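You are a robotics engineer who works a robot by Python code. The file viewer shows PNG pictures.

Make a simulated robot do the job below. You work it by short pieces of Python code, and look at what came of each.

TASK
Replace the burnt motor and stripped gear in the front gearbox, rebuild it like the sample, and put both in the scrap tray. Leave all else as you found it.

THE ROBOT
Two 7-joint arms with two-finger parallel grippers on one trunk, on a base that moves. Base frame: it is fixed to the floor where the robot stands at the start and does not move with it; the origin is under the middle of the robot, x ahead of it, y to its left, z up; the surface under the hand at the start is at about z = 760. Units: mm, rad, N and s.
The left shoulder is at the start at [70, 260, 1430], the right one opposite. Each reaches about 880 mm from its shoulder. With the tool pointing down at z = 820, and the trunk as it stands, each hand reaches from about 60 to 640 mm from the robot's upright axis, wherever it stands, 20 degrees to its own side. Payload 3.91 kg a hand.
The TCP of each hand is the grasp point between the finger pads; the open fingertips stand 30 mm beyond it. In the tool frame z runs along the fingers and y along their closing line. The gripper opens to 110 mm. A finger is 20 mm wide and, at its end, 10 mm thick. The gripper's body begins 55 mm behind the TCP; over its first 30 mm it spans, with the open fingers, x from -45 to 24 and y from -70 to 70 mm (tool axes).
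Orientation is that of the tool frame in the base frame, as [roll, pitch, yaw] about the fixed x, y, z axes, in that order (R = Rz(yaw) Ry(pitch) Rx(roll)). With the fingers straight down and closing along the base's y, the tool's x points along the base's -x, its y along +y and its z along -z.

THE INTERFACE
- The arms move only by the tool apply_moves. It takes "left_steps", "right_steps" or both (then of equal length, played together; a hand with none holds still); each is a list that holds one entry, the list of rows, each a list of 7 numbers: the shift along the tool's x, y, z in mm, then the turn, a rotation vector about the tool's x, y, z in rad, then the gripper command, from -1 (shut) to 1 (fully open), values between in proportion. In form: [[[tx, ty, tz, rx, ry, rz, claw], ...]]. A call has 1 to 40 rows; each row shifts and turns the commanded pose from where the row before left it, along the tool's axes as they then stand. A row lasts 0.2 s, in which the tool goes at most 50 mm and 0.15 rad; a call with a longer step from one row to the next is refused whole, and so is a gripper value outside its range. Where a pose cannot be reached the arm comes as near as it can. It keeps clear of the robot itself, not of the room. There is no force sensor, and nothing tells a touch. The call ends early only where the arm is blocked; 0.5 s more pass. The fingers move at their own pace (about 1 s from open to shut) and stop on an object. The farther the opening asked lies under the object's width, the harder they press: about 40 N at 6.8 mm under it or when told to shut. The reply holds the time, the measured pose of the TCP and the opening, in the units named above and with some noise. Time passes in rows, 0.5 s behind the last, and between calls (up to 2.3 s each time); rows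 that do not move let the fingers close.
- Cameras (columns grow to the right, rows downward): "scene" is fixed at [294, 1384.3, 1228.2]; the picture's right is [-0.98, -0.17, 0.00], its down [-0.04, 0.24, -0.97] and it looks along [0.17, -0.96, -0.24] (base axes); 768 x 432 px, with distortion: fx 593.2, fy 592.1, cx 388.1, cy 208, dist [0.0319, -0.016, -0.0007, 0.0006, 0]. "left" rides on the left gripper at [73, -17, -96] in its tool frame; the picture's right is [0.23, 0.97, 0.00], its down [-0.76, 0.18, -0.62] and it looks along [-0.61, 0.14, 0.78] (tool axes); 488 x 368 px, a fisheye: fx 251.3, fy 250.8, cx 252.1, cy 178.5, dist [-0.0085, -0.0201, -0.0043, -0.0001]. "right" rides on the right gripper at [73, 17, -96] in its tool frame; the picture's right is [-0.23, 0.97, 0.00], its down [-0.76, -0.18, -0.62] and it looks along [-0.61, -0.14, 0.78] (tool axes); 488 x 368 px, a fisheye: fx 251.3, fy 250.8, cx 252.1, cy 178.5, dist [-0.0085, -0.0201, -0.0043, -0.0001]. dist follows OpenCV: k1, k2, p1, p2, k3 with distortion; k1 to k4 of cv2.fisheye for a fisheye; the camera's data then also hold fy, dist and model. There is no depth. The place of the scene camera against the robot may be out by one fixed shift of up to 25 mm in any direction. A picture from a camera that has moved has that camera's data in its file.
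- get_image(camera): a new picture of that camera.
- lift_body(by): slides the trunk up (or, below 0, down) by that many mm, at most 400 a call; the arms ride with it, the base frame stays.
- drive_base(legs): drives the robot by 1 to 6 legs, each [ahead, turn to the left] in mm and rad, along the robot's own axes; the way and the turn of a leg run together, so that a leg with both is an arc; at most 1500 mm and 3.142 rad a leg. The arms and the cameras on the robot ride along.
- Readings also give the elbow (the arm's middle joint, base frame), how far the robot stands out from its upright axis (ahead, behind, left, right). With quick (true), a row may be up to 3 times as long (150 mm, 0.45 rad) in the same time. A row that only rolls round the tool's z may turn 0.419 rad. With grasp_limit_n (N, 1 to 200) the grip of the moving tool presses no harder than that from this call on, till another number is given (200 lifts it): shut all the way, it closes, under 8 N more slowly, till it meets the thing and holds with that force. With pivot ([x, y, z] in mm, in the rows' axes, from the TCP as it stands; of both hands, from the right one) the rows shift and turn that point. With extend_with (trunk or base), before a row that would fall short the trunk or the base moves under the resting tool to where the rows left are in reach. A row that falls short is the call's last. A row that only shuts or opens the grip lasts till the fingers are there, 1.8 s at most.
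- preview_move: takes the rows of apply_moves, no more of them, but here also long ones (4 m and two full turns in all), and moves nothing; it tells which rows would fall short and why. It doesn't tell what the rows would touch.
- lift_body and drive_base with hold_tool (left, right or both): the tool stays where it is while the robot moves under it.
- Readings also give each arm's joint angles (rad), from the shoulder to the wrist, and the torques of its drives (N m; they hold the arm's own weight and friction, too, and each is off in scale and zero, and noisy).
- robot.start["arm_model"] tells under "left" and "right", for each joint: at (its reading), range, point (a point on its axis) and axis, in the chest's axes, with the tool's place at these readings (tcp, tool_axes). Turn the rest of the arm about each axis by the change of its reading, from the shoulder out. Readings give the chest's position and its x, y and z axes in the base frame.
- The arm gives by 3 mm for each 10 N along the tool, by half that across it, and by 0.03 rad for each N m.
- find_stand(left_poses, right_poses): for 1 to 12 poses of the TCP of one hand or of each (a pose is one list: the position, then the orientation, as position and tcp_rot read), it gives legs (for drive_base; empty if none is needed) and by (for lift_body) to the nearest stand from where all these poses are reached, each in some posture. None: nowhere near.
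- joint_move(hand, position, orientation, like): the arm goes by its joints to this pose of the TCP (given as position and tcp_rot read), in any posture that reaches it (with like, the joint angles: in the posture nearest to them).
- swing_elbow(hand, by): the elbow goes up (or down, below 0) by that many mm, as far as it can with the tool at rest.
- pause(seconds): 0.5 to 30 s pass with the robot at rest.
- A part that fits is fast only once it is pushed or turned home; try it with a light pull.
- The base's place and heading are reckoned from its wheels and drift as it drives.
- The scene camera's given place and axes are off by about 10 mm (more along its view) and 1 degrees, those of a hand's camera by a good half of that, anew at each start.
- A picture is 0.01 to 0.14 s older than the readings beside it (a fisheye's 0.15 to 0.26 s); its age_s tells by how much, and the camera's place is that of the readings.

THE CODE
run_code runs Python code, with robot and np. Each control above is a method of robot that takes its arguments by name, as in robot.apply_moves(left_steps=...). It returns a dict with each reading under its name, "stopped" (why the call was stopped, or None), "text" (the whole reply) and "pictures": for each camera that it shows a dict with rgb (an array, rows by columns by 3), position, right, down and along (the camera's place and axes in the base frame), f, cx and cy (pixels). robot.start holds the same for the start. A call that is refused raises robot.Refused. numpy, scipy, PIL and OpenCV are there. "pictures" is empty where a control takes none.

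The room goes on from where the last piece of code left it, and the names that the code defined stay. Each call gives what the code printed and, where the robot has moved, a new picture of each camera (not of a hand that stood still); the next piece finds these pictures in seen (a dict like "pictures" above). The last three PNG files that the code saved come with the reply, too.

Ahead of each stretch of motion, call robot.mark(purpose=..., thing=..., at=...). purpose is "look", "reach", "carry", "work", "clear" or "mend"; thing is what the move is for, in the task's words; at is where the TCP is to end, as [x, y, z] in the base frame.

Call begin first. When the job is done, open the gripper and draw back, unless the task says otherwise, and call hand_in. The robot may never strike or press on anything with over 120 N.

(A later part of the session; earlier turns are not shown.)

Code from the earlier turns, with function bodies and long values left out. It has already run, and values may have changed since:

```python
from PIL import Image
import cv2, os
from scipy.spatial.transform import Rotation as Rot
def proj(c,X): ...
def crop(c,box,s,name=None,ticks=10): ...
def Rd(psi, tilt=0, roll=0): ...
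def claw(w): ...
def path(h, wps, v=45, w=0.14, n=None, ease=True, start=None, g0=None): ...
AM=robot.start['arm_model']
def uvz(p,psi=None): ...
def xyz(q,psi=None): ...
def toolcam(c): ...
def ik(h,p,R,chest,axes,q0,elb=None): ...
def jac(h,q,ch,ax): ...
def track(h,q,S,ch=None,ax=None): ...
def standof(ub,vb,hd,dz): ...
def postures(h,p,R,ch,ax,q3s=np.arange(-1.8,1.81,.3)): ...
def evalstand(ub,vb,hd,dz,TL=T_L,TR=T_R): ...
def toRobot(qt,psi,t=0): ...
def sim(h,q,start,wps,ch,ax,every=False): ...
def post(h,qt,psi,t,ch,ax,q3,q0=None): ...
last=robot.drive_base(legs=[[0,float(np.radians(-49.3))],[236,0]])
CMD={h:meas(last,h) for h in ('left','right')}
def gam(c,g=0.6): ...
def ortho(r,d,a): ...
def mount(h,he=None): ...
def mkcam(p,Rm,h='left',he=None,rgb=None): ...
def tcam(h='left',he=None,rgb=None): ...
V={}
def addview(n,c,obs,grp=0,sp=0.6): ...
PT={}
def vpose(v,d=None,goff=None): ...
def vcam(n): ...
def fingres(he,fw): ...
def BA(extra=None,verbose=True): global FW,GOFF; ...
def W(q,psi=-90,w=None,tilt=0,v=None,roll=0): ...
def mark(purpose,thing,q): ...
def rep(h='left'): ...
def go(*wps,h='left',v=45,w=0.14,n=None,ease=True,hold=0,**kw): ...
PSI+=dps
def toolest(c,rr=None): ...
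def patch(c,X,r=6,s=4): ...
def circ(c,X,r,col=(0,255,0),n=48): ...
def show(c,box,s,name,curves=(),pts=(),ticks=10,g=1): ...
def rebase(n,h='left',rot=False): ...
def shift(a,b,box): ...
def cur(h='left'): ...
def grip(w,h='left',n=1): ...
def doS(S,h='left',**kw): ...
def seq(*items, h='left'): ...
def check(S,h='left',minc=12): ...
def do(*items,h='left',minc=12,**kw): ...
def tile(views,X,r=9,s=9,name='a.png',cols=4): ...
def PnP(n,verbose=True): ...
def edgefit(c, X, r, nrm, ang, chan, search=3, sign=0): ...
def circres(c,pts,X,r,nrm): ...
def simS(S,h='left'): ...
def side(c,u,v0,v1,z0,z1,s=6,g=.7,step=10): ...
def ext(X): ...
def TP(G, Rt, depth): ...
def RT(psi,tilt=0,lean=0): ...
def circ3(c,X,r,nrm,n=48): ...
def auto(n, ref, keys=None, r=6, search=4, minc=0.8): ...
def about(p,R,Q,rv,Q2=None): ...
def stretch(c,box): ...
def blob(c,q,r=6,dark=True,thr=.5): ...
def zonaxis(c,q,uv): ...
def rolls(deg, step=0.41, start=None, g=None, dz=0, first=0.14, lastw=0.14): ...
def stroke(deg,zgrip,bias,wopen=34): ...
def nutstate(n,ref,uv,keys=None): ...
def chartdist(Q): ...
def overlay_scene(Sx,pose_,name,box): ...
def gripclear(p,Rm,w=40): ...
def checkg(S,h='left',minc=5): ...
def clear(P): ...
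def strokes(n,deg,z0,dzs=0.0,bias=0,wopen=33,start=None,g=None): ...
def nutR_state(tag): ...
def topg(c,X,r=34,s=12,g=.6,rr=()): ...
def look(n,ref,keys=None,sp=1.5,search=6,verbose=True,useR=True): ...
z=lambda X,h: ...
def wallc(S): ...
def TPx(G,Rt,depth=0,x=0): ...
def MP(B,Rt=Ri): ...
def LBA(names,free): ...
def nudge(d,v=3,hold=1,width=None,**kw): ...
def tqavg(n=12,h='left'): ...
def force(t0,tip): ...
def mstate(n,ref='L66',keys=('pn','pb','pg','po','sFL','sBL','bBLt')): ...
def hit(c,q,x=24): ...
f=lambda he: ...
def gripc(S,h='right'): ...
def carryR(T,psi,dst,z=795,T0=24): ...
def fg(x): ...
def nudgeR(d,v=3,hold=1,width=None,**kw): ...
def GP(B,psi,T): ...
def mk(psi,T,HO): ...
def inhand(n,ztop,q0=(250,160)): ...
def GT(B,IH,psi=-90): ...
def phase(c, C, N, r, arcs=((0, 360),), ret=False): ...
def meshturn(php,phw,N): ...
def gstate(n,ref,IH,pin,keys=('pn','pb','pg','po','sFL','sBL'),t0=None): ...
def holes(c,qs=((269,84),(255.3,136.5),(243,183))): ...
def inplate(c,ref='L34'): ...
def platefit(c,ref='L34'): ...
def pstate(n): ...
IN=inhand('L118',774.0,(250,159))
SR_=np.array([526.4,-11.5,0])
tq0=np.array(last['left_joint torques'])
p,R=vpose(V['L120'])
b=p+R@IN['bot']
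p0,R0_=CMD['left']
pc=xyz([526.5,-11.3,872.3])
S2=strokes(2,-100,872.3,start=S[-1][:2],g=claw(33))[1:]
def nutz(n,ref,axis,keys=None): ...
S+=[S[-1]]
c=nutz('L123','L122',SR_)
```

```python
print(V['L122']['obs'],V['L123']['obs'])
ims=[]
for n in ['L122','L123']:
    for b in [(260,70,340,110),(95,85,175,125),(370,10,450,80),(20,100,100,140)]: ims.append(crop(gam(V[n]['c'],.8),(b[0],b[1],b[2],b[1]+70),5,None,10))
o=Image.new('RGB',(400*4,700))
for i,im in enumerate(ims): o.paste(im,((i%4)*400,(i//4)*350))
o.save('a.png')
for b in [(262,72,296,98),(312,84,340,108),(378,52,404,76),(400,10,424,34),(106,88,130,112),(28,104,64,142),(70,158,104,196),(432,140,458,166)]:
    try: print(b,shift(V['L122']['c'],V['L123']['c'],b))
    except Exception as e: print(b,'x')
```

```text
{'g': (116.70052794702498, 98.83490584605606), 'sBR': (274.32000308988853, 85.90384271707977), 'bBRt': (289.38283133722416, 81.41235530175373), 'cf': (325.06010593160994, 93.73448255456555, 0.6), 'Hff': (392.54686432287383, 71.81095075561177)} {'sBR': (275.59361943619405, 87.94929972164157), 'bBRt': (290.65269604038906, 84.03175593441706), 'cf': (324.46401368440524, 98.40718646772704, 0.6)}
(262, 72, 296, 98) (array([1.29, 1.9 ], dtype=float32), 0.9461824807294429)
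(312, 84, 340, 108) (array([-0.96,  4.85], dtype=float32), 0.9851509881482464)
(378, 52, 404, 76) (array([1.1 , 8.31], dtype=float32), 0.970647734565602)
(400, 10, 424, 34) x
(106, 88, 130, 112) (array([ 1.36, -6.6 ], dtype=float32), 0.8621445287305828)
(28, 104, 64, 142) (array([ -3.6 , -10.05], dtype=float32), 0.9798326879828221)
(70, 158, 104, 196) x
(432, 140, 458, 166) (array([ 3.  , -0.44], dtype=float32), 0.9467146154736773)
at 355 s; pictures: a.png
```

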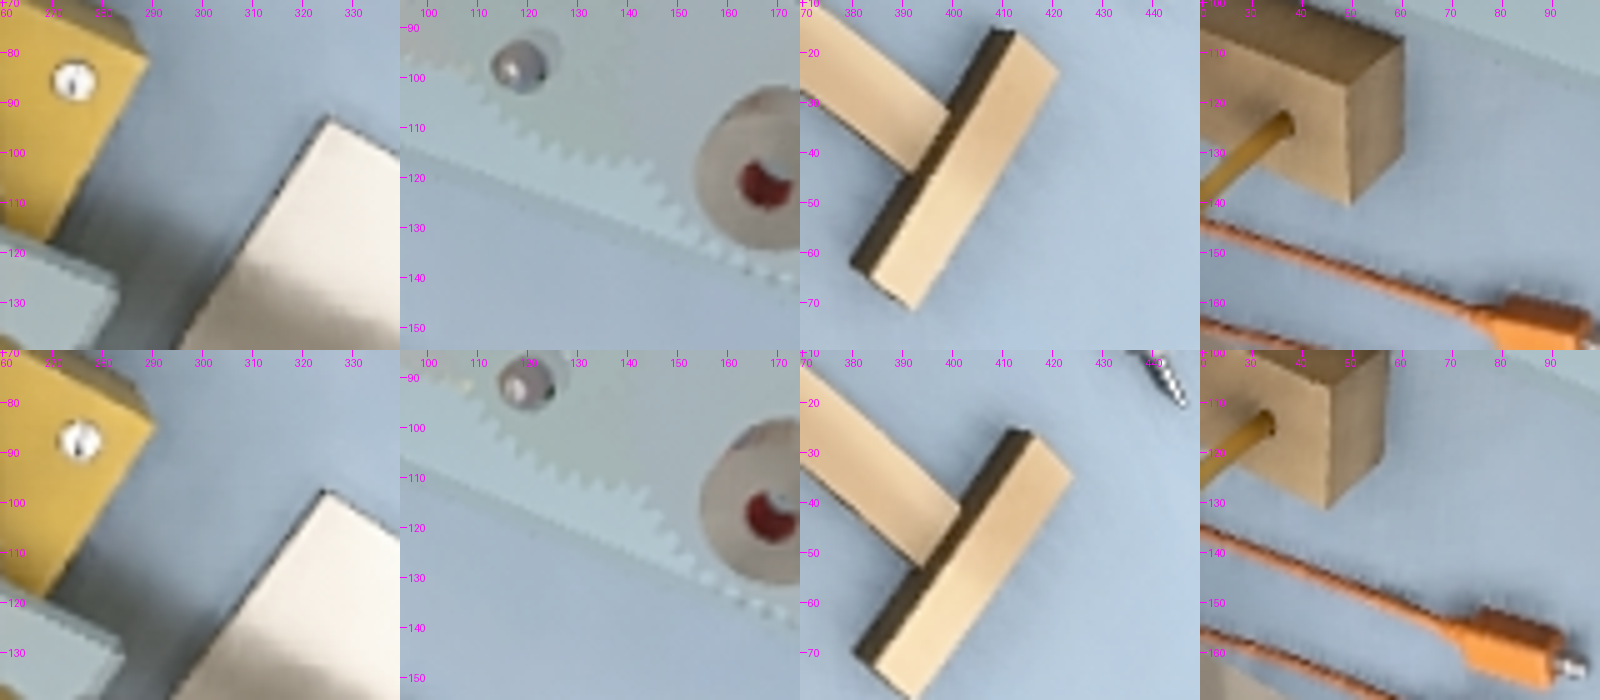

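```python
r=robot.get_image(camera='left');print(r['text'][:300],{k:v for k,v in r['pictures']['left'].items() if k not in('rgb',)})
c=nutz('L124','L122',SR_)
print(shift(V['L123']['c'],c,(312,84,340,108)))
```

```text
taken {'position': array([ 574. , -162.2,  968.2]), 'right': array([ 0.14, -0.99,  0.  ]), 'down': array([-0.78, -0.11,  0.62]), 'along': array([-0.62, -0.09, -0.78]), 'f': 251.3, 'cx': 252.1, 'cy': 178.5, 'fy': 250.8, 'dist': array([-0.01, -0.02, -0.  , -0.  ]), 'model': 'fisheye', 'age_s': 0.166}
L124 true [528.24  -9.52 872.17] true-cmd [1.74 1.78 1.47] rot [-0.19 -0.29  0.52] nobs 3
nut top (np.float64(853.9977075884966), array([-0.49,  1.07])) [249.6 162.6] tq7 0.07
(array([ 0.01, -0.01], dtype=float32), 0.9999222804747302)
at 355 s; pictures: none, as the robot has not moved
```

```python
last=robot.pause(seconds=0.5);rep('left')
c=nutz('L124','L122',SR_)
print(shift(V['L122']['c'],c,(312,84,340,108)),shift(V['L122']['c'],c,(235,150,265,176)))
```

```text
l cmd [526.5 -11.3 870.7] err [ 1.99 -1.11  2.2 ] fkerr [-0.32  1.74  0.8 ] rot [-0.14 -0.33  0.03] w 24.2 q [0.73, 0.76, -1.84, 2.09, -1.01, -0.94, 0.31] tq [8.07, 1.55, 3.29, 7.02, 0.33, 0.69, -0.04] t 355.9
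L124 true [527.6  -11.25 872.1 ] true-cmd [1.1  0.05 1.4 ] rot [-0.13 -0.3  -0.05] nobs 5
nut top (np.float64(855.80280559259), array([ 0.05, -0.12])) [249.6 162.6] tq7 -0.04
(array([-0.17,  0.21], dtype=float32), 0.9528229756104041) (array([-0.15,  0.09], dtype=float32), 0.9751795917791996)
at 356 s; pictures: scene
```

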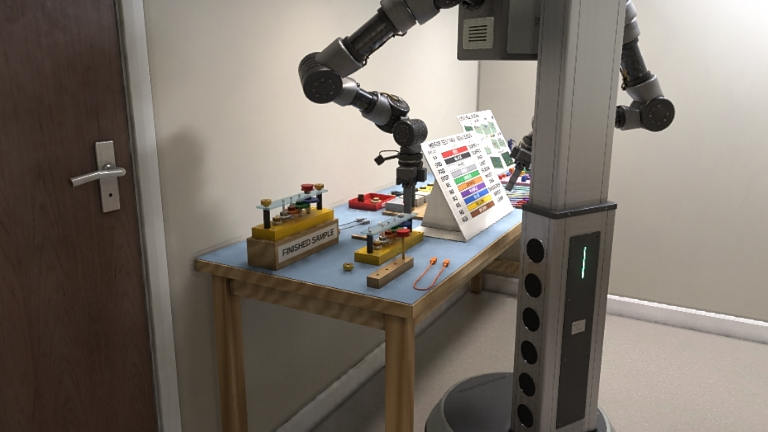

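```python
for k in range(2):
    S=strokes(4,-100,cur()[2]);print(len(S));check(S);doS(S)
last=robot.pause(seconds=0.5)
c=nutz('L125','L122',SR_);force(np.array([8.86,1.89,2.85,7.58,-0.12,0.49,0.05]),[0,0,25])
show(c,(0,0,488,368),2,'a.png')
```

```text
48
Traceback (most recent call last):
  File "code182", line 2, in <module>
    S=strokes(4,-100,cur()[2]);print(len(S));check(S);doS(S)
                                             ~~~~~^^^
  File "code31", line 21, in check
    pv=robot.preview_move(**{h+'_steps':[torows(h,S)]})
Refused: the rows must be a list of 1 to 40 entries
at 356 s; pictures: none, as the robot has not moved
```

```python
for n in (3,3,2):
    S=strokes(n,-100,cur()[2]);check(S);doS(S)
last=robot.pause(seconds=0.5)
c=nutz('L125','L122',SR_);force(np.array([8.86,1.89,2.85,7.58,-0.12,0.49,0.05]),[0,0,25])
show(c,(0,0,488,368),2,'a.png')
```

```text
l cmd [526.5 -11.3 870.7] err [ 2.51 -0.1   0.4 ] fkerr [-0.01  0.76 -0.36] rot [-0.25 -0.21  0.17] w 24.3 q [0.74, 0.76, -1.85, 2.08, -1.0, -0.93, 0.3] tq [9.79, 2.22, 2.47, 7.9, -0.42, 0.53, -0.01] t 366.5
l cmd [526.5 -11.3 870.7] err [ 2.51 -0.1   0.9 ] fkerr [-0.6   1.28  0.08] rot [-0.35 -0.4  -0.14] w 24.3 q [0.74, 0.76, -1.85, 2.09, -0.99, -0.94, 0.3] tq [8.8, 2.22, 3.44, 7.56, 0.08, 0.59, 0.07] t 377.2
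l cmd [526.5 -11.3 870.7] err [ 2.01 -1.84 -0.1 ] fkerr [-0.34  1.82 -0.43] rot [-0.02 -0.18  0.11] w 24.6 q [0.74, 0.75, -1.86, 2.08, -1.0, -0.93, 0.31] tq [8.84, 1.41, 3.32, 8.51, 0.12, 0.67, -0.01] t 384.3
L125 true [527.83 -11.19 870.58] true-cmd [ 1.33  0.11 -0.12] rot [-0.05 -0.11 -0.25] nobs 5
nut top (np.float64(853.8981503132854), array([ 0.12, -0.27])) [249.9 162.5] tq7 0.14
force [-0.51 -0.53 -4.08] res [-0.34 -0.73  0.27  0.07 -0.05 -0.04  0.09]
at 385 s; pictures: scene, a.png
```

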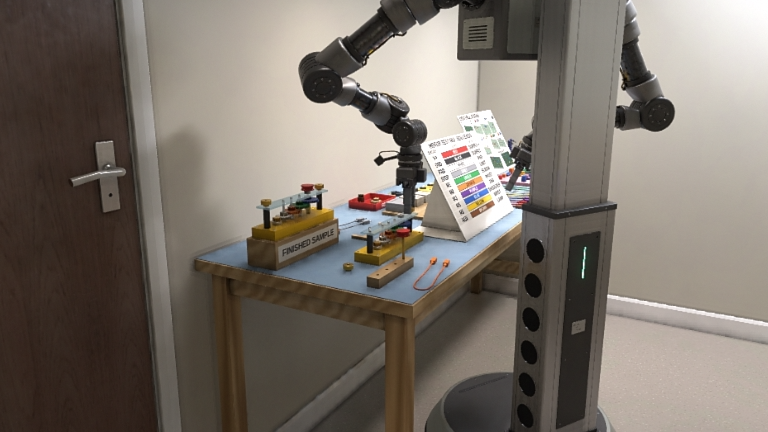

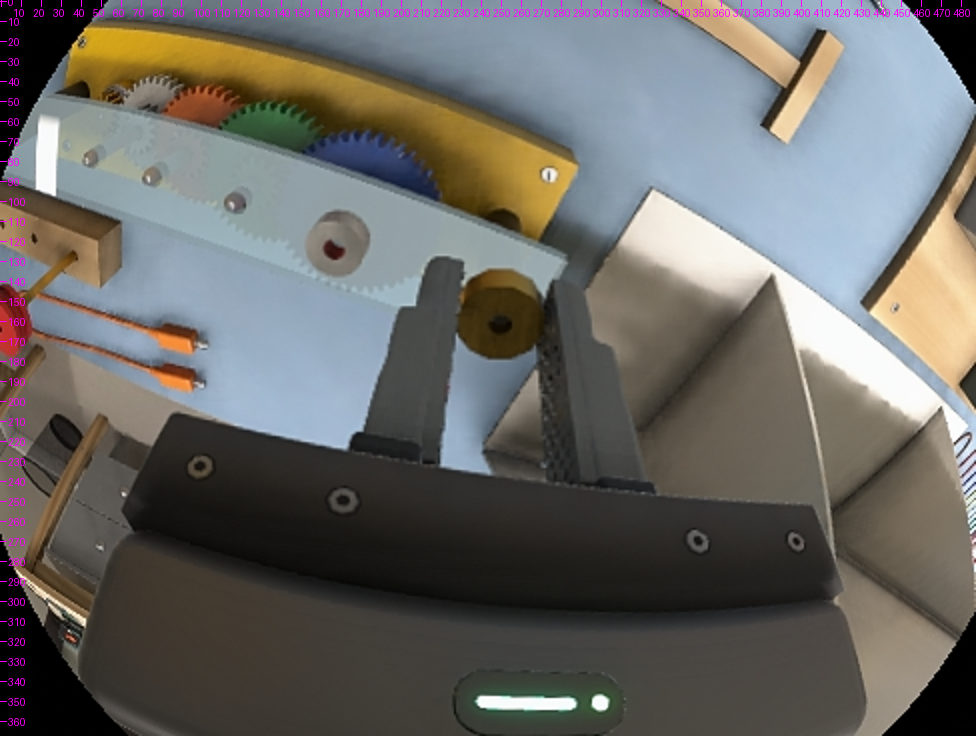

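```python
c25=vcam('L25');q=blob(c25,proj(c25,PT['nR']),9);q=blob(c25,q,8);print('seated at start',zonaxis(c25,q,SR_[:2]))
def onestroke(deg=-100,**kw):
    global last
    S=strokes(1,deg,cur()[2],**kw);S+=[S[-1]];check(S);doS(S);return last['left_joint torques'][6]
for k in range(4):
    t7=onestroke()
    if abs(t7)>0.22: break
last=robot.pause(seconds=0.5);rep('left')
c=nutz('L126','L122',SR_)
show(c,(200,110,300,200),8,'a.png',g=.7)
```

```text
seated at start (np.float64(854.268751166491), array([ 0.07, -0.13]))
l cmd [526.5 -11.3 870.7] err [ 0.82 -1.38 -0.1 ] fkerr [-0.05  1.29 -0.46] rot [ 0.06 -0.1   0.68] w 24.8 q [0.73, 0.75, -1.84, 2.08, -1.01, -0.93, 0.32] tq [11.05, 1.47, 3.7, 6.26, -0.23, 0.07, -0.28] t 388.4
l cmd [526.5 -11.3 870.7] err [ 0.82 -1.38 -0.1 ] fkerr [-0.58  0.41 -0.46] rot [-0.01 -0.05  0.49] w 24.7 q [0.73, 0.75, -1.84, 2.08, -1.01, -0.93, 0.32] tq [10.5, 2.52, 4.64, 6.75, 0.23, 0.02, -0.32] t 388.9
L126 true [526.25 -11.57 870.9 ] true-cmd [-0.25 -0.27  0.2 ] rot [0.   0.05 0.38] nobs 5
nut top (np.float64(854.1553143329113), array([ 0.07, -0.15])) [250.3 160.1] tq7 -0.32
at 389 s; pictures: scene, a.png
```

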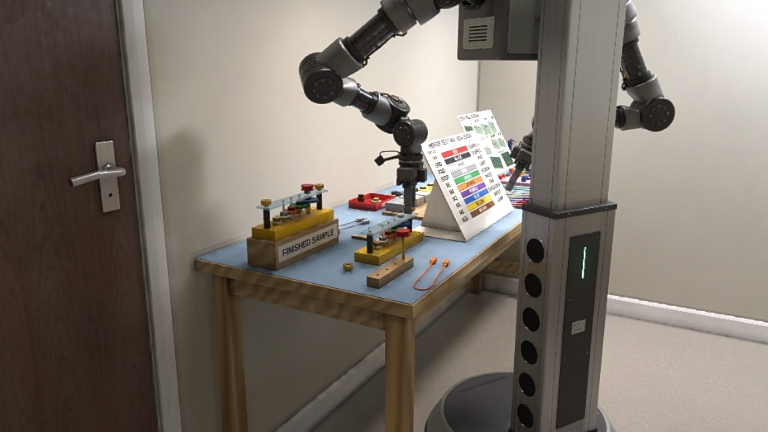

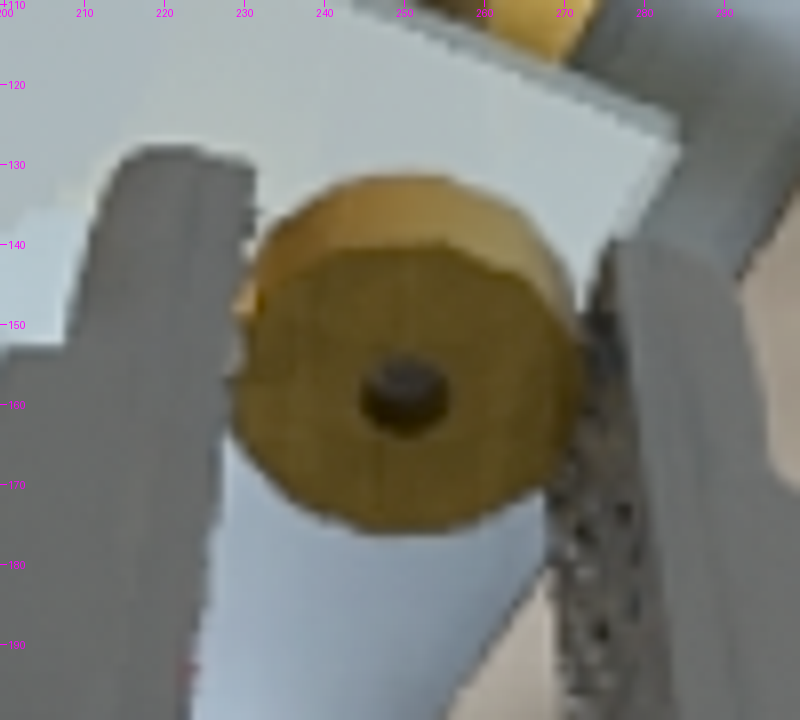

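```python
def nutphase(n,axis,z=852.8):
    c=vcam(n);a=np.radians(np.arange(0,360,1.));rs=np.arange(10.5,14.5,.1)
    A,Rr=np.meshgrid(a,rs,indexing='ij');q=proj(c,np.stack([axis[0]+Rr*np.cos(A),axis[1]+Rr*np.sin(A),np.full_like(A,z)],-1)).astype(np.float32)
    return cv2.remap(c['rgb'],q[...,0],q[...,1],cv2.INTER_CUBIC)
S=[(CMD['left'][0],CMD['left'][1]*Rot.from_rotvec([0,0,np.radians(d)]),-1) for d in (-0,4,8,12)]
print(gripc(S,'left'))
pS=[(CMD['left'][0],Rd(PSI+psi),-1) for psi in (-168,-172,-176,-180)];print(gripc(pS,'left'),np.degrees((S[-1][1].inv()*pS[-1][1]).magnitude()))
```

```text
[12.  9.  6.  3.]
[12.  9.  6.  3.] 6.3611093629270335e-15
at 389 s; pictures: none, as the robot has not moved
```

```python
S=[(*CMD['left'],claw(33))];S+=path('left',[(CMD['left'][0],Rd(PSI-148),claw(33))],w=.14,ease=False,g0=claw(33));S+=[(*S[-1][:2],-1)]
S+=path('left',[(CMD['left'][0],Rd(PSI-168),-1)],w=.1,ease=False,start=S[-1][:2],g0=-1);S+=[S[-1]]*2
check(S);doS(S)
c=nutz('L127','L126',SR_)
ims=[topg(vcam(n),np.r_[SR_[:2],852.8],18,14,.6,(12.8,)) for n in ['L125','L126','L127']]
o=Image.new('RGB',(ims[0].width*3,ims[0].height))
for i,im in enumerate(ims): o.paste(im,(i*im.width,0))
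o.save('a.png')
```

```text
l cmd [526.5 -11.3 870.7] err [ 0.38 -1.31  0.3 ] fkerr [-1.48  1.36  0.9 ] rot [-0.33 -0.18  0.59] w 24.7 q [0.74, 0.76, -1.85, 2.09, -1.0, -0.93, 0.32] tq [9.32, 2.42, 2.45, 7.12, -0.68, 0.18, -0.1] t 392.3
L127 true [525.9  -11.48 871.35] true-cmd [-0.6  -0.18  0.65] rot [-0.34 -0.14  0.57] nobs 5
nut top (np.float64(854.0900968247256), array([ 0.11, -0.23])) [250.7 159.2] tq7 -0.1
at 392 s; pictures: scene, a.png
```

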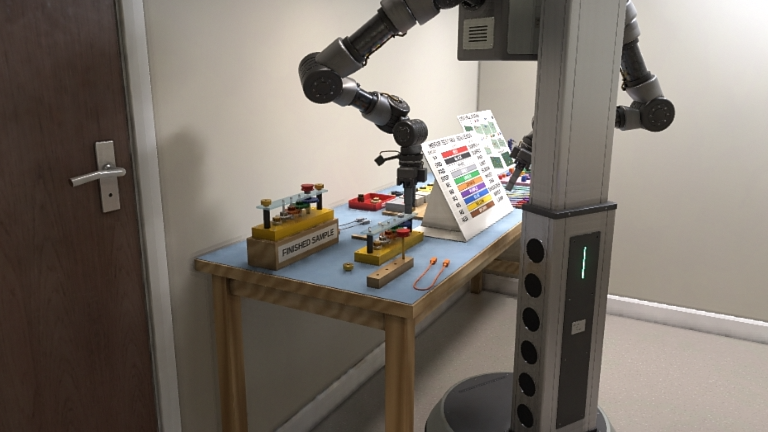

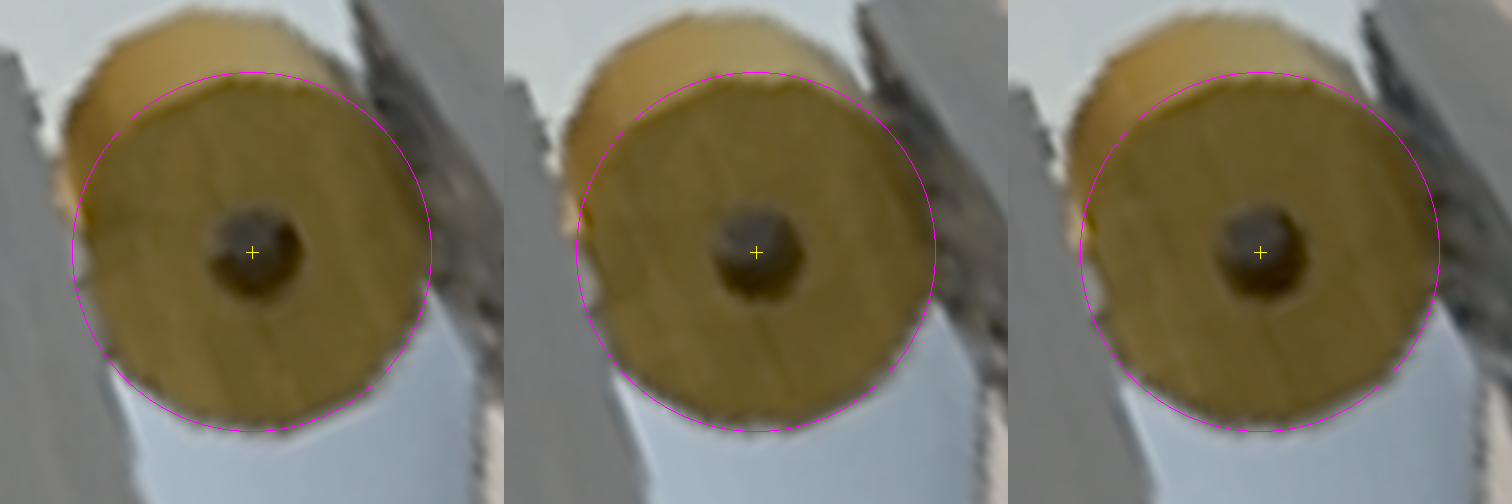

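```python
for k in ['L18','L19','L20','L21','L22']:
    v=V[k];p,R=vpose(v);c=v['c'];print(k,'true',p,'cmd',uvz(c['cmd'][0]),np.round(c['q'],2),c['w'],list(v['obs'].keys()), np.round(R,3).tolist())
print({k:np.round(x,1).tolist() for k,x in PT.items()})
print(np.round(last['left_joint angles'],2), AM['left']['range'])
```

```text
L18 true [525.03 207.28 873.38] cmd [526.05 205.72 872.  ] [ 0.33  1.34 -1.84  2.05 -0.09 -0.7  -2.74] 38.7 ['nL', 'sFL', 'sBL', 'w', 'h2', 'h3', 'h4', 'm'] [[-0.256, -0.967, 0.007], [-0.967, 0.256, 0.0], [-0.002, -0.007, -1.0]]
L19 true [525.71 206.3  872.74] cmd [526.08 206.16 872.3 ] [ 0.06  1.35 -1.49  2.05 -0.18 -0.7   2.73] 24.3 ['sFL', 'w', 'o', 'm', 'h3', 'h4', 'g', 'Hnf', 'sb', 'Hnb', 'Hbot'] [[-0.875, -0.483, 0.0], [-0.483, 0.875, 0.001], [-0.0, 0.001, -1.0]]
L20 true [525.76 206.42 872.82] cmd [526.08 206.16 876.3 ] [ 0.06  1.35 -1.49  2.05 -0.18 -0.7   2.73] 24.3 ['sFL', 'w', 'o', 'm', 'h3', 'h4', 'g', 'Hnf', 'sb', 'Hnb', 'Hbot'] [[-0.867, -0.498, -0.0], [-0.498, 0.867, -0.0], [0.0, -0.0, -1.0]]
L21 true [526.   206.54 872.68] cmd [526.08 206.16 876.  ] [ 0.09  1.35 -1.53  2.05 -0.18 -0.7   2.74] 24.6 ['sFL', 'w', 'o', 'm', 'h3', 'h4', 'Hnf', 'sb', 'Hnb', 'Hbot'] [[-0.88, -0.475, -0.0], [-0.475, 0.88, -0.0], [0.0, -0.0, -1.0]]
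L22 true [539.96 284.26 792.06] cmd [540. 285. 791.] [ 0.04  1.24 -1.61  1.63 -0.   -0.39  2.65] 24.0 ['sFL', 'sBL', 'bBLt', 'm', 'h3', 'h4', 'tL'] [[-0.865, -0.501, 0.001], [-0.501, 0.865, -0.0], [-0.001, -0.001, -1.0]]
{'Hfb': [674.8, -103.6, 773.5], 'Hff': [618.3, -111.1, 766.7], 'Hnb': [675.2, 56.2, 769.8], 'Hnf': [616.7, 55.3, 768.9], 'g': [526.4, 76.8, 841.3], 'h1': [430.8, 207.2, 782.3], 'h2': [430.7, 249.2, 782.4], 'h3': [430.5, 291.3, 782.4], 'h4': [430.2, 333.6, 782.3], 'nL': [525.9, 206.5, 852.8], 'nR': [526.4, -11.6, 852.9], 'o': [526.1, 110.1, 841.2], 'red': [526.4, 40.5, 860.9], 'sBR': [554.4, -18.6, 784.6], 'sFL': [498.0, 212.9, 784.6], 'sFR': [498.3, -18.6, 784.6], 'w': [526.2, 141.5, 841.3], 'cf': [564.0, -67.4, 761.6], 'Hbot': [616.9, 55.4, 759.5], 'sb': [687.8, 104.4, 759.4], 'sBL': [554.2, 213.0, 784.6], 'hole': [526.4, 40.4, 783.8], 'bBRb': [562.6, -27.6, 759.4], 'bBRt': [562.5, -27.6, 783.8], 'bBLb': [562.2, 222.0, 759.6], 'bBLt': [562.2, 221.9, 783.7], 'm': [526.0, 170.0, 802.2], 'tL': [526.0, 206.3, 850.1], 'sm': [894.6, -101.0, 797.7], 'pn': [444.8, 84.6, 773.9], 'spc': [525.9, 39.9, 817.1], 'pb': [619.3, 132.3, 774.5], 'pg': [620.0, 199.1, 774.5], 'po': [619.9, 254.3, 774.6], 'pw': [388.4, -3.0, 774.6]}
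[ 0.74  0.76 -1.85  2.09 -1.   -0.93  0.32] [[-1.15192, 2.96706], [-0.40143, 2.56563], [-2.56563, 2.56563], [0.03491, 2.51327], [-1.46608, 1.46608], [-2.00713, 2.00713], [-3.00197, 3.00197]]
at 392 s; pictures: none, as the robot has not moved
```

```python
cs=robot.get_image(camera='scene')['pictures']['scene']
Image.fromarray(cs['rgb']).resize((1536,864),Image.BICUBIC).save('a.png')
crop(V['L22']['c'],(0,0,488,368),2,'b.png',50)
crop(V['L19']['c'],(0,0,488,368),2,'c.png',50)
```

```text
at 392 s; pictures: a.png, b.png, c.png
```

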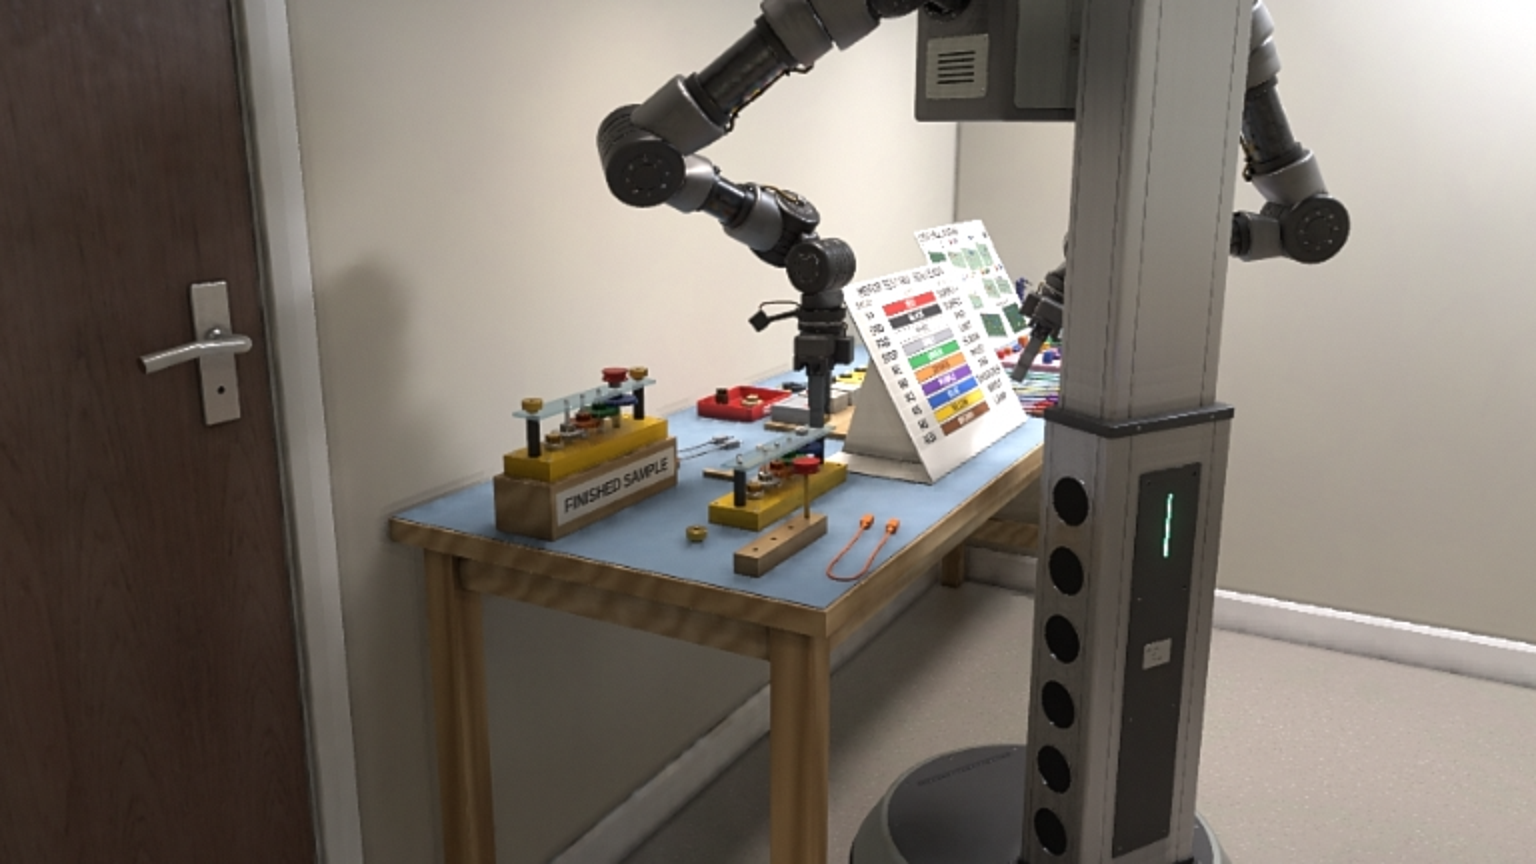

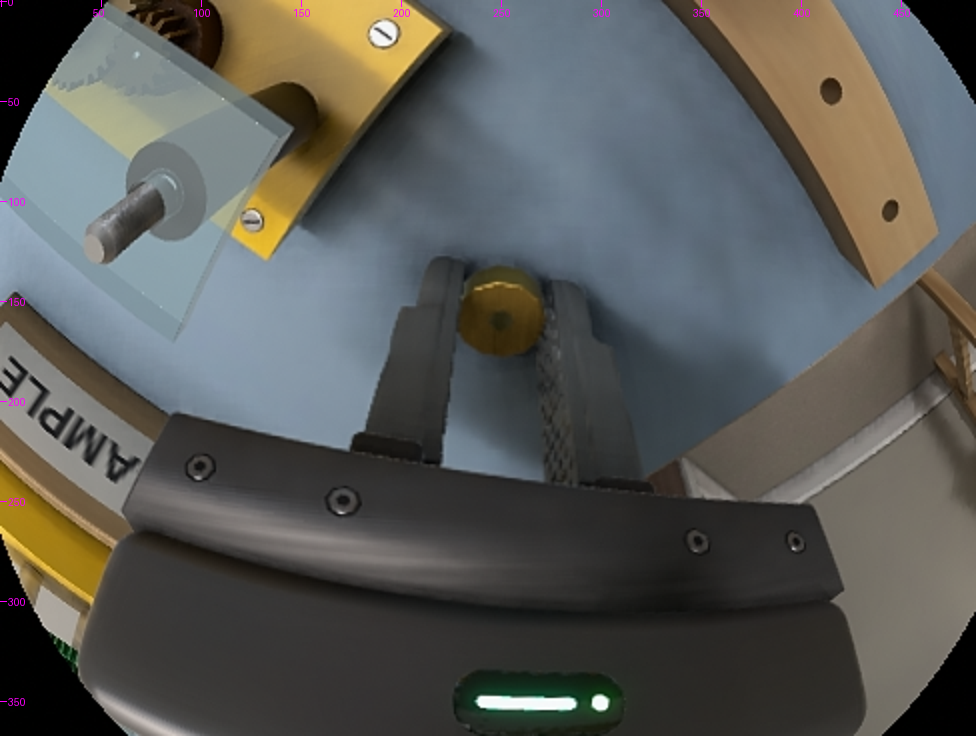

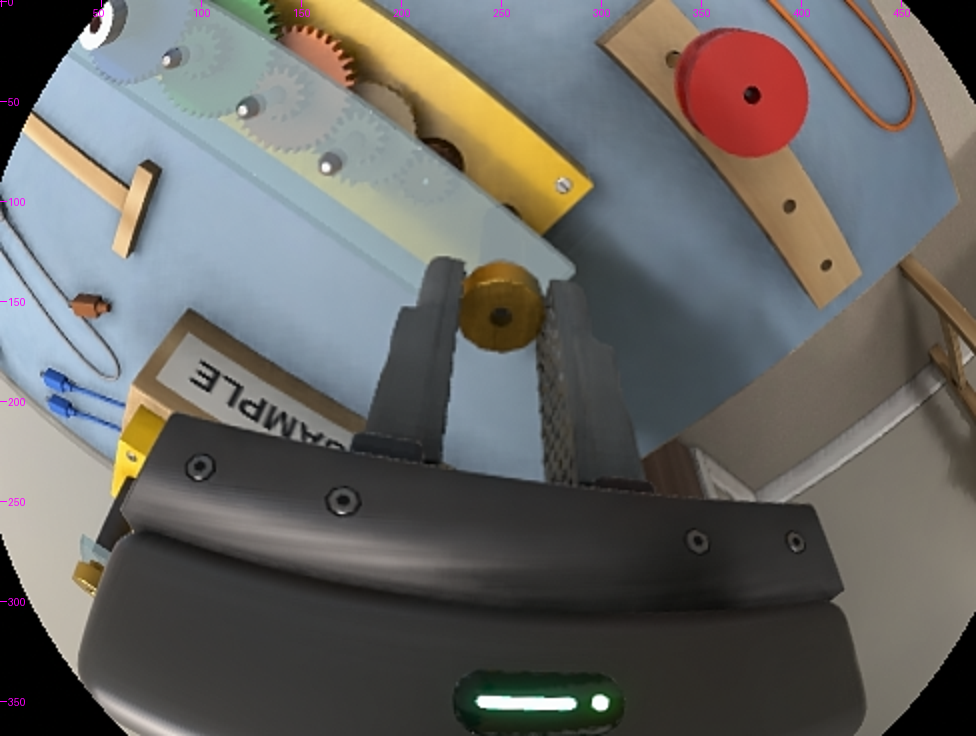

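```python
p0=cur()
S1=seq(('g',35),('m',[W((p0[0],p0[1],897),-168,35,v=16)],dict(v=16)))
st=S1[-1]
S2=path('left',[W((527,30,903),-150,36),W((533,160,903),-65,38),W((540,280,897),20,38),W((540.3,284.5,860),30,38,v=22),W((540.3,284.5,810),30,38,v=22),W((540.3,284.5,794),30,38,v=10)],v=45,w=.145,start=st[:2],g0=st[2])
S=S1+S2
print(len(S1),len(S2));print(gripc(S,'left'))
simS(S[::3])
```

```text
4 30
[ 12.   9.   2.   0.   4.  22.  41.  57.  74.  84.  97. 110. 125. 139. 149. 159. 171. 183. 191. 199. 208. 219. 231. 244. 258. 266. 276. 276. 269. 266. 266.
 266. 266. 266.]
tcp [526. -11. 871.] cam [601.  22. 971.] [0.74, 0.75, -1.85, 2.08, -1.01, -0.92, 0.32] j5 [ 588.  -18. 1108.] elb [ 689.  169. 1207.] 0.0 16
tcp [526. -11. 897.] cam [601.  22. 997.] [0.79, 0.74, -1.86, 2.17, -1.15, -0.92, 0.49] j5 [ 586.  -28. 1134.] elb [ 698.  160. 1216.] 0.1 17
tcp [527.  33. 903.] cam [ 586.   90. 1003.] [0.73, 0.9, -1.83, 2.22, -1.02, -0.95, 0.64] j5 [ 590.   29. 1138.] elb [ 686.  220. 1234.] 0.1 62
tcp [529.  70. 903.] cam [ 559.  146. 1003.] [0.64, 1.05, -1.79, 2.23, -0.83, -0.95, 0.8] j5 [ 591.   82. 1138.] elb [ 667.  270. 1255.] 0.0 99
tcp [531. 107. 903.] cam [ 527.  189. 1003.] [0.55, 1.17, -1.77, 2.22, -0.63, -0.91, 0.98] j5 [ 586.  133. 1140.] elb [ 647.  311. 1280.] 0.0 136
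tcp [532. 145. 903.] cam [ 495.  217. 1003.] [0.46, 1.28, -1.76, 2.2, -0.44, -0.85, 1.2] j5 [ 579.  179. 1144.] elb [ 630.  340. 1306.] 0.0 171
tcp [534. 180. 902.] cam [ 470.  231. 1002.] [0.4, 1.36, -1.76, 2.16, -0.3, -0.77, 1.47] j5 [ 572.  218. 1148.] elb [ 618.  359. 1329.] 0.0 205
tcp [536. 214. 900.] cam [ 457.  235. 1000.] [0.34, 1.42, -1.77, 2.11, -0.18, -0.68, 1.79] j5 [ 567.  252. 1151.] elb [ 610.  371. 1348.] 0.0 238
tcp [538. 248. 899.] cam [458. 235. 999.] [0.29, 1.47, -1.79, 2.06, -0.09, -0.58, 2.14] j5 [ 563.  283. 1153.] elb [ 603.  379. 1363.] 0.0 271
tcp [540. 281. 892.] cam [472. 236. 992.] [0.25, 1.49, -1.8, 1.98, -0.02, -0.49, 2.51] j5 [ 560.  311. 1151.] elb [ 599.  383. 1370.] 0.0 301
tcp [540. 284. 828.] cam [480. 230. 928.] [0.21, 1.33, -1.81, 1.76, 0.02, -0.43, 2.68] j5 [ 558.  311. 1089.] elb [ 600.  366. 1313.] 0.0 300
tcp [540. 284. 794.] cam [480. 230. 894.] [0.19, 1.24, -1.81, 1.64, 0.04, -0.39, 2.7] j5 [ 557.  309. 1056.] elb [ 598.  353. 1282.] 0.1 301
at 392 s; pictures: none, as the robot has not moved
```

```python
S1=seq(('g',34))
st=S1[-1]
S2=path('left',[W((p0[0],p0[1],872),-140,34),W((p0[0],p0[1],895),-105,34),W((528,40,901),-85,36),W((534,170,901),-25,38),W((540,280,897),22,38),W((540.3,284.5,860),30,38,v=25),W((540.3,284.5,810),30,38,v=25),W((540.3,284.5,794),30,38,v=10)],v=45,w=.145,start=st[:2],g0=st[2])
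S=S1+S2
print(len(S1),len(S2));print(gripc(S,'left'))
for s in S: print(uvz(s[0]).round(1),end=' ')
check(S)
```

```text
1 29
[ 12.  15.  14.  10.   8.   9.   9.   9.   9.  28.  48.  65.  81.  99. 116. 130. 145. 161. 180. 200. 223. 241. 258. 273. 271. 266. 266. 266. 266. 266.]
[526.5 -11.3 870.7] [526.5 -11.3 870.9] [526.5 -11.3 871.3] [526.5 -11.3 871.7] [526.5 -11.3 872.7] [526.5 -11.3 878.1] [526.5 -11.3 883.6] [526.5 -11.3 889. ] [526.5 -11.3 894.5] [527.1   8.  897.3] [527.7  29.3 899.7] [528.4  48.9 901. ] [529.2  66.9 901. ] [530.1  84.9 901. ] [530.9 102.8 901. ] [531.7 120.8 901. ] [532.6 138.8 901. ] [533.4 156.8 901. ] [534.3 175.1 900.8] [535.3 194.5 900.1] [536.4 213.9 899.4] [537.5 233.4 898.7] [538.5 252.8 898. ] [539.6 272.2 897.3] [540.1 281.8 882.2] [540.3 284.5 857.4] [540.3 284.5 832.4] [540.3 284.5 809. ] [540.3 284.5 799. ] [540.3 284.5 794. ]
at 392 s; pictures: scene
```

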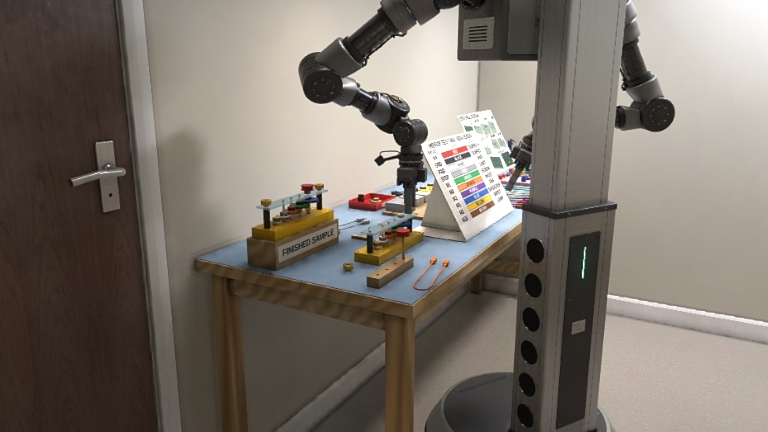

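```python
mark('clear','right nut',(526.5,-11.3,895))
doS(S[:1])
mark('reach','left nut',(540.3,284.5,794))
doS(S[1:]+[S[-1]])
c=look('L128','L22',('sFL','sBL','bBLt','h3','h4','tL'))
show(c,(180,90,330,220),6,'a.png',curves=[circ(c,(540.3,284,774),12.5)])
```

```text
l cmd [526.5 -11.3 870.7] err [ 0.82 -1.06 -0.1 ] fkerr [0.07 1.04 0.78] rot [-0.32 -0.35  0.02] w 33.5 q [0.74, 0.76, -1.85, 2.09, -1.0, -0.93, 0.31] tq [11.17, 1.68, 5.15, 6.75, 0.19, -0.07, 0.02] t 392.9
l cmd [540.3 284.5 794. ] err [ 0.29  0.66 -0.3 ] fkerr [-2.43  2.8  -0.18] rot [-0.12 -0.1   0.12] w 37.6 q [0.11, 1.25, -1.71, 1.64, 0.03, -0.39, 2.67] tq [-0.35, 10.25, 0.25, 2.37, 0.21, -0.05, 0.08] t 399.2
L128 pose [539.28 285.35 793.07] d [ 0.23 -0.95 -0.78  0.46 -0.65 -0.85] res {'sFL': [0.1, -0.1], 'sBL': [0.1, 0.0], 'bBLt': [-0.1, 0.2], 'h3': [-0.1, 0.2], 'h4': [-0.1, -0.0], 'tL': [-0.1, -0.2]}
L128 true [539.28 285.35 793.07] true-cmd [-1.02  0.85 -0.93] rot [-0.12 -0.06  0.02] nobs 6
at 399 s; pictures: scene, left, a.png
```

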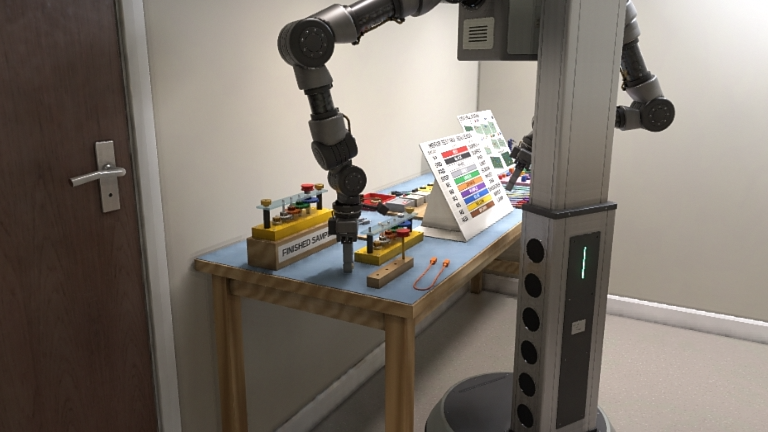

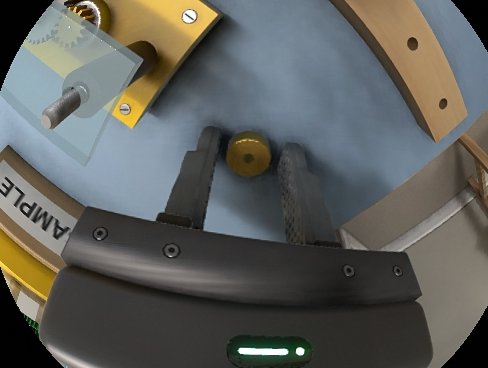

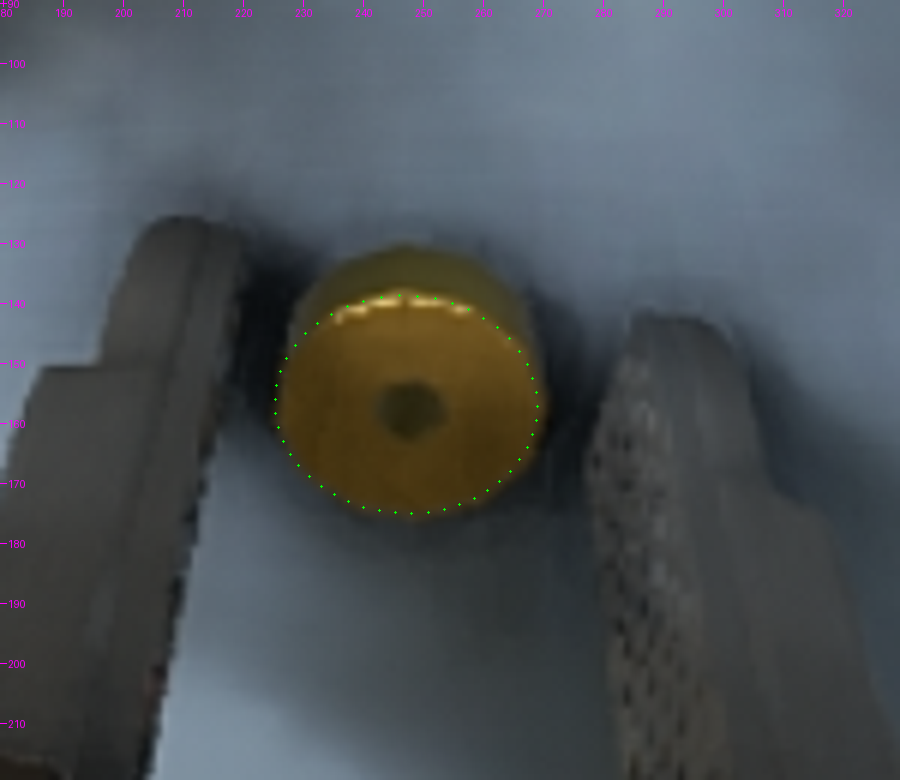

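```python
mark('reach','left nut',(541.1,283.2,793))
do(('m',[W((541.1,283.2,793),30,32)],dict(v=5)),('g',0),('h',1))
c=look('L129','L128',('sFL','sBL','bBLt','h3','h4','tL'))
IHl=inhand('L129',774.0,(249,158));IHl['bot']=IHl['top']-14.3*IHl['n'];print(IHl)
```

```text
l cmd [541.1 283.2 793. ] err [ 1.29 -1.35 -0.1 ] fkerr [-2.34  1.21  0.49] rot [-0.22  0.06  0.06] w 24.1 q [0.12, 1.24, -1.71, 1.64, 0.02, -0.39, 2.67] tq [0.56, 10.3, 0.59, 3.3, 0.24, -0.01, 0.04] t 400.5
L129 pose [540.88 283.05 792.57] d [ 0.41 -0.45 -0.65  1.04 -0.75 -0.84] res {'sFL': [0.0, -0.0], 'sBL': [0.1, 0.1], 'bBLt': [0.1, 0.3], 'h3': [-0.1, 0.3], 'h4': [-0.0, 0.0], 'tL': [-0.2, -0.3]}
L129 true [540.88 283.05 792.57] true-cmd [-0.22 -0.15 -0.43] rot [-0.17 -0.03  0.  ] nobs 6
hole px [249.8  160.56] top in tool [-1.4   0.18 18.57]
{'q': (249.80083497053045, 160.56335952848724), 'top': array([-1.4 ,  0.18, 18.57]), 'bot': array([-1.41,  0.22, 32.87]), 'n': array([ 0., -0., -1.])}
at 401 s; pictures: scene, left
```

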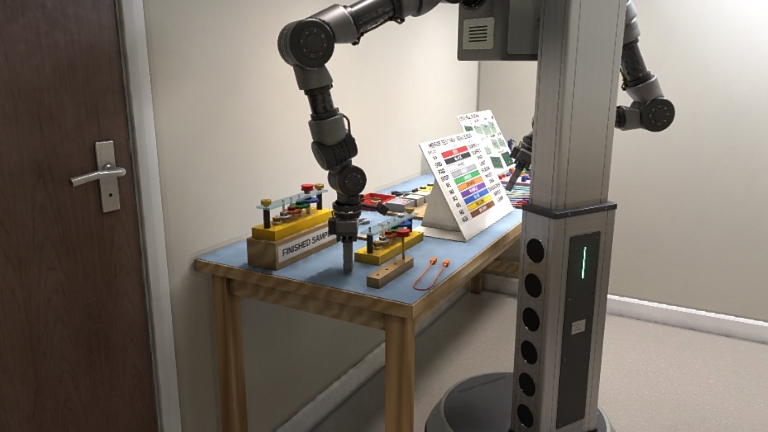

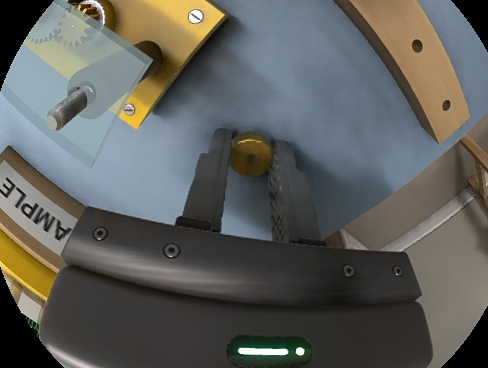

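```python
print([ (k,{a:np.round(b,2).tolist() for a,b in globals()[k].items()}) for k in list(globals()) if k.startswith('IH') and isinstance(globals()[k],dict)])
for k in ['L19','L20','L21','L22','L129']:
    c=vcam(k);q=blob(c,(250,159),9);q=blob(c,q,8);p,R=vpose(V[k]);print(k,np.round(q,2),p, zonaxis(c,q,p[:2]))
ims=[crop(gam(vcam(k),.7),(215,120,285,190),7,None) for k in ['L21','L22','L129']]
im=Image.new('RGB',(1470,490));[im.paste(x,(490*i,0)) for i,x in enumerate(ims)];im.save('a.png')
```

```text
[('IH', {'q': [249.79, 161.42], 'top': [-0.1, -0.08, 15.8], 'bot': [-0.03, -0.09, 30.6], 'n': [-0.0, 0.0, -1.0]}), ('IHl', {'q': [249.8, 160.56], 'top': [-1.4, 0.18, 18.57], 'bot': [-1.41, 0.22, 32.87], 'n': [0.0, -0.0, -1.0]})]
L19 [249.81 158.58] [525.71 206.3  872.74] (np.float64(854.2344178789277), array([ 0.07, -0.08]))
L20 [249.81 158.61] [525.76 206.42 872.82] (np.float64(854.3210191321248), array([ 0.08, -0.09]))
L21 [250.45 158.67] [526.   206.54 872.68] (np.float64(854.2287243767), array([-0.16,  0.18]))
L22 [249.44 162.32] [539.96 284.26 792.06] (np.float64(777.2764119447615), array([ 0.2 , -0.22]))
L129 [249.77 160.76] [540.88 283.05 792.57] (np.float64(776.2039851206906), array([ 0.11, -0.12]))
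at 401 s; pictures: a.png
```

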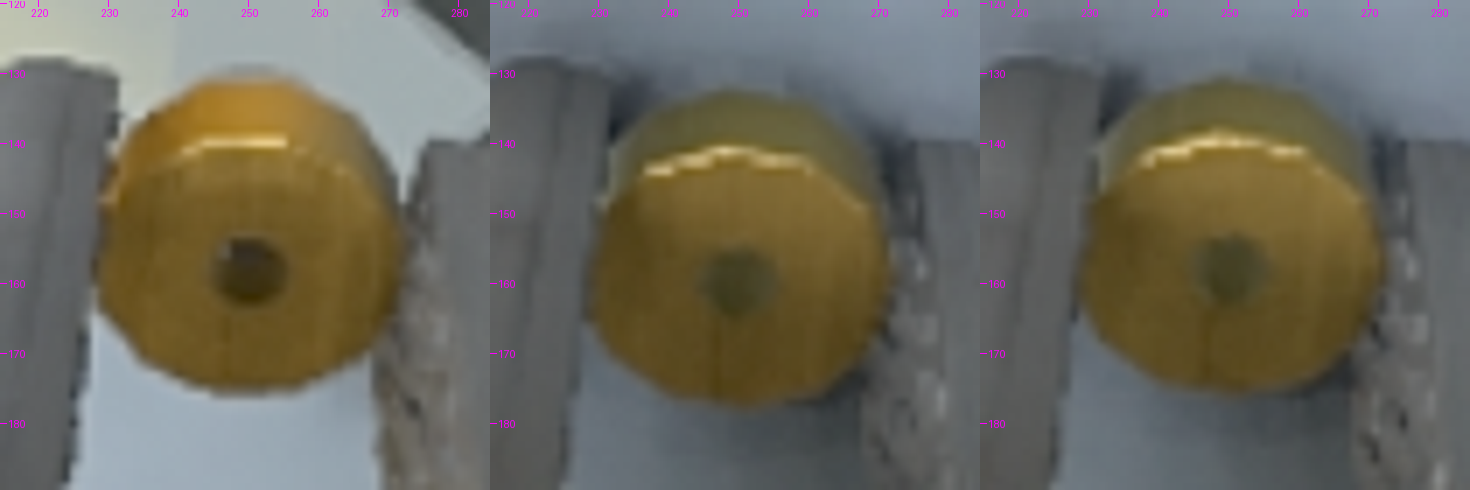

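```python
IHl=dict(q=(250.5,158.0),top=np.array([0.1,0.2,18.45]),bot=np.array([0.1,0.2,32.8]),n=np.array([0,0,-1.]))
SL_=np.array([526.0,206.4,850])
mark('carry','left nut',(526.2,206.2,886.5))
do(('m',[W((541,283,805),30,v=14),W((540,280,880),30,v=35),W((536,262,897),30,v=30),W((526.2,206.2,897),30,v=30),W((526.2,206.2,886.5),30,v=7)],dict(v=35)),('h',2))
tq0=np.array(last['left_joint torques'])
c=gstate('L130','L21',IHl,SL_,keys=('sFL','w','o','h3','h4','Hnf','sb','Hnb','Hbot'));print(V['L130']['obs'].keys())
```

```text
l cmd [526.2 206.2 886.5] err [ 2.1  -1.59 -0.7 ] fkerr [ 0.23 -0.23 -0.08] rot [-0.29 -0.16  0.1 ] w 24.1 q [0.17, 1.38, -1.62, 2.09, -0.17, -0.71, 2.75] tq [0.34, 10.27, 1.62, 5.68, 0.11, 0.0, 0.08] t 402.8
L130 true [527.18 205.61 885.14] true-cmd [ 0.98 -0.59 -1.36] rot [-0.22 -0.07  0.1 ] nobs 9
gear bottom [527.03 205.6  852.34] off pin [ 1.03 -0.8 ] hole px [-0.65  1.79]
dict_keys(['sFL', 'w', 'o', 'h3', 'h4', 'Hnf', 'sb', 'Hnb', 'Hbot'])
at 403 s; pictures: scene, left, a.png
```

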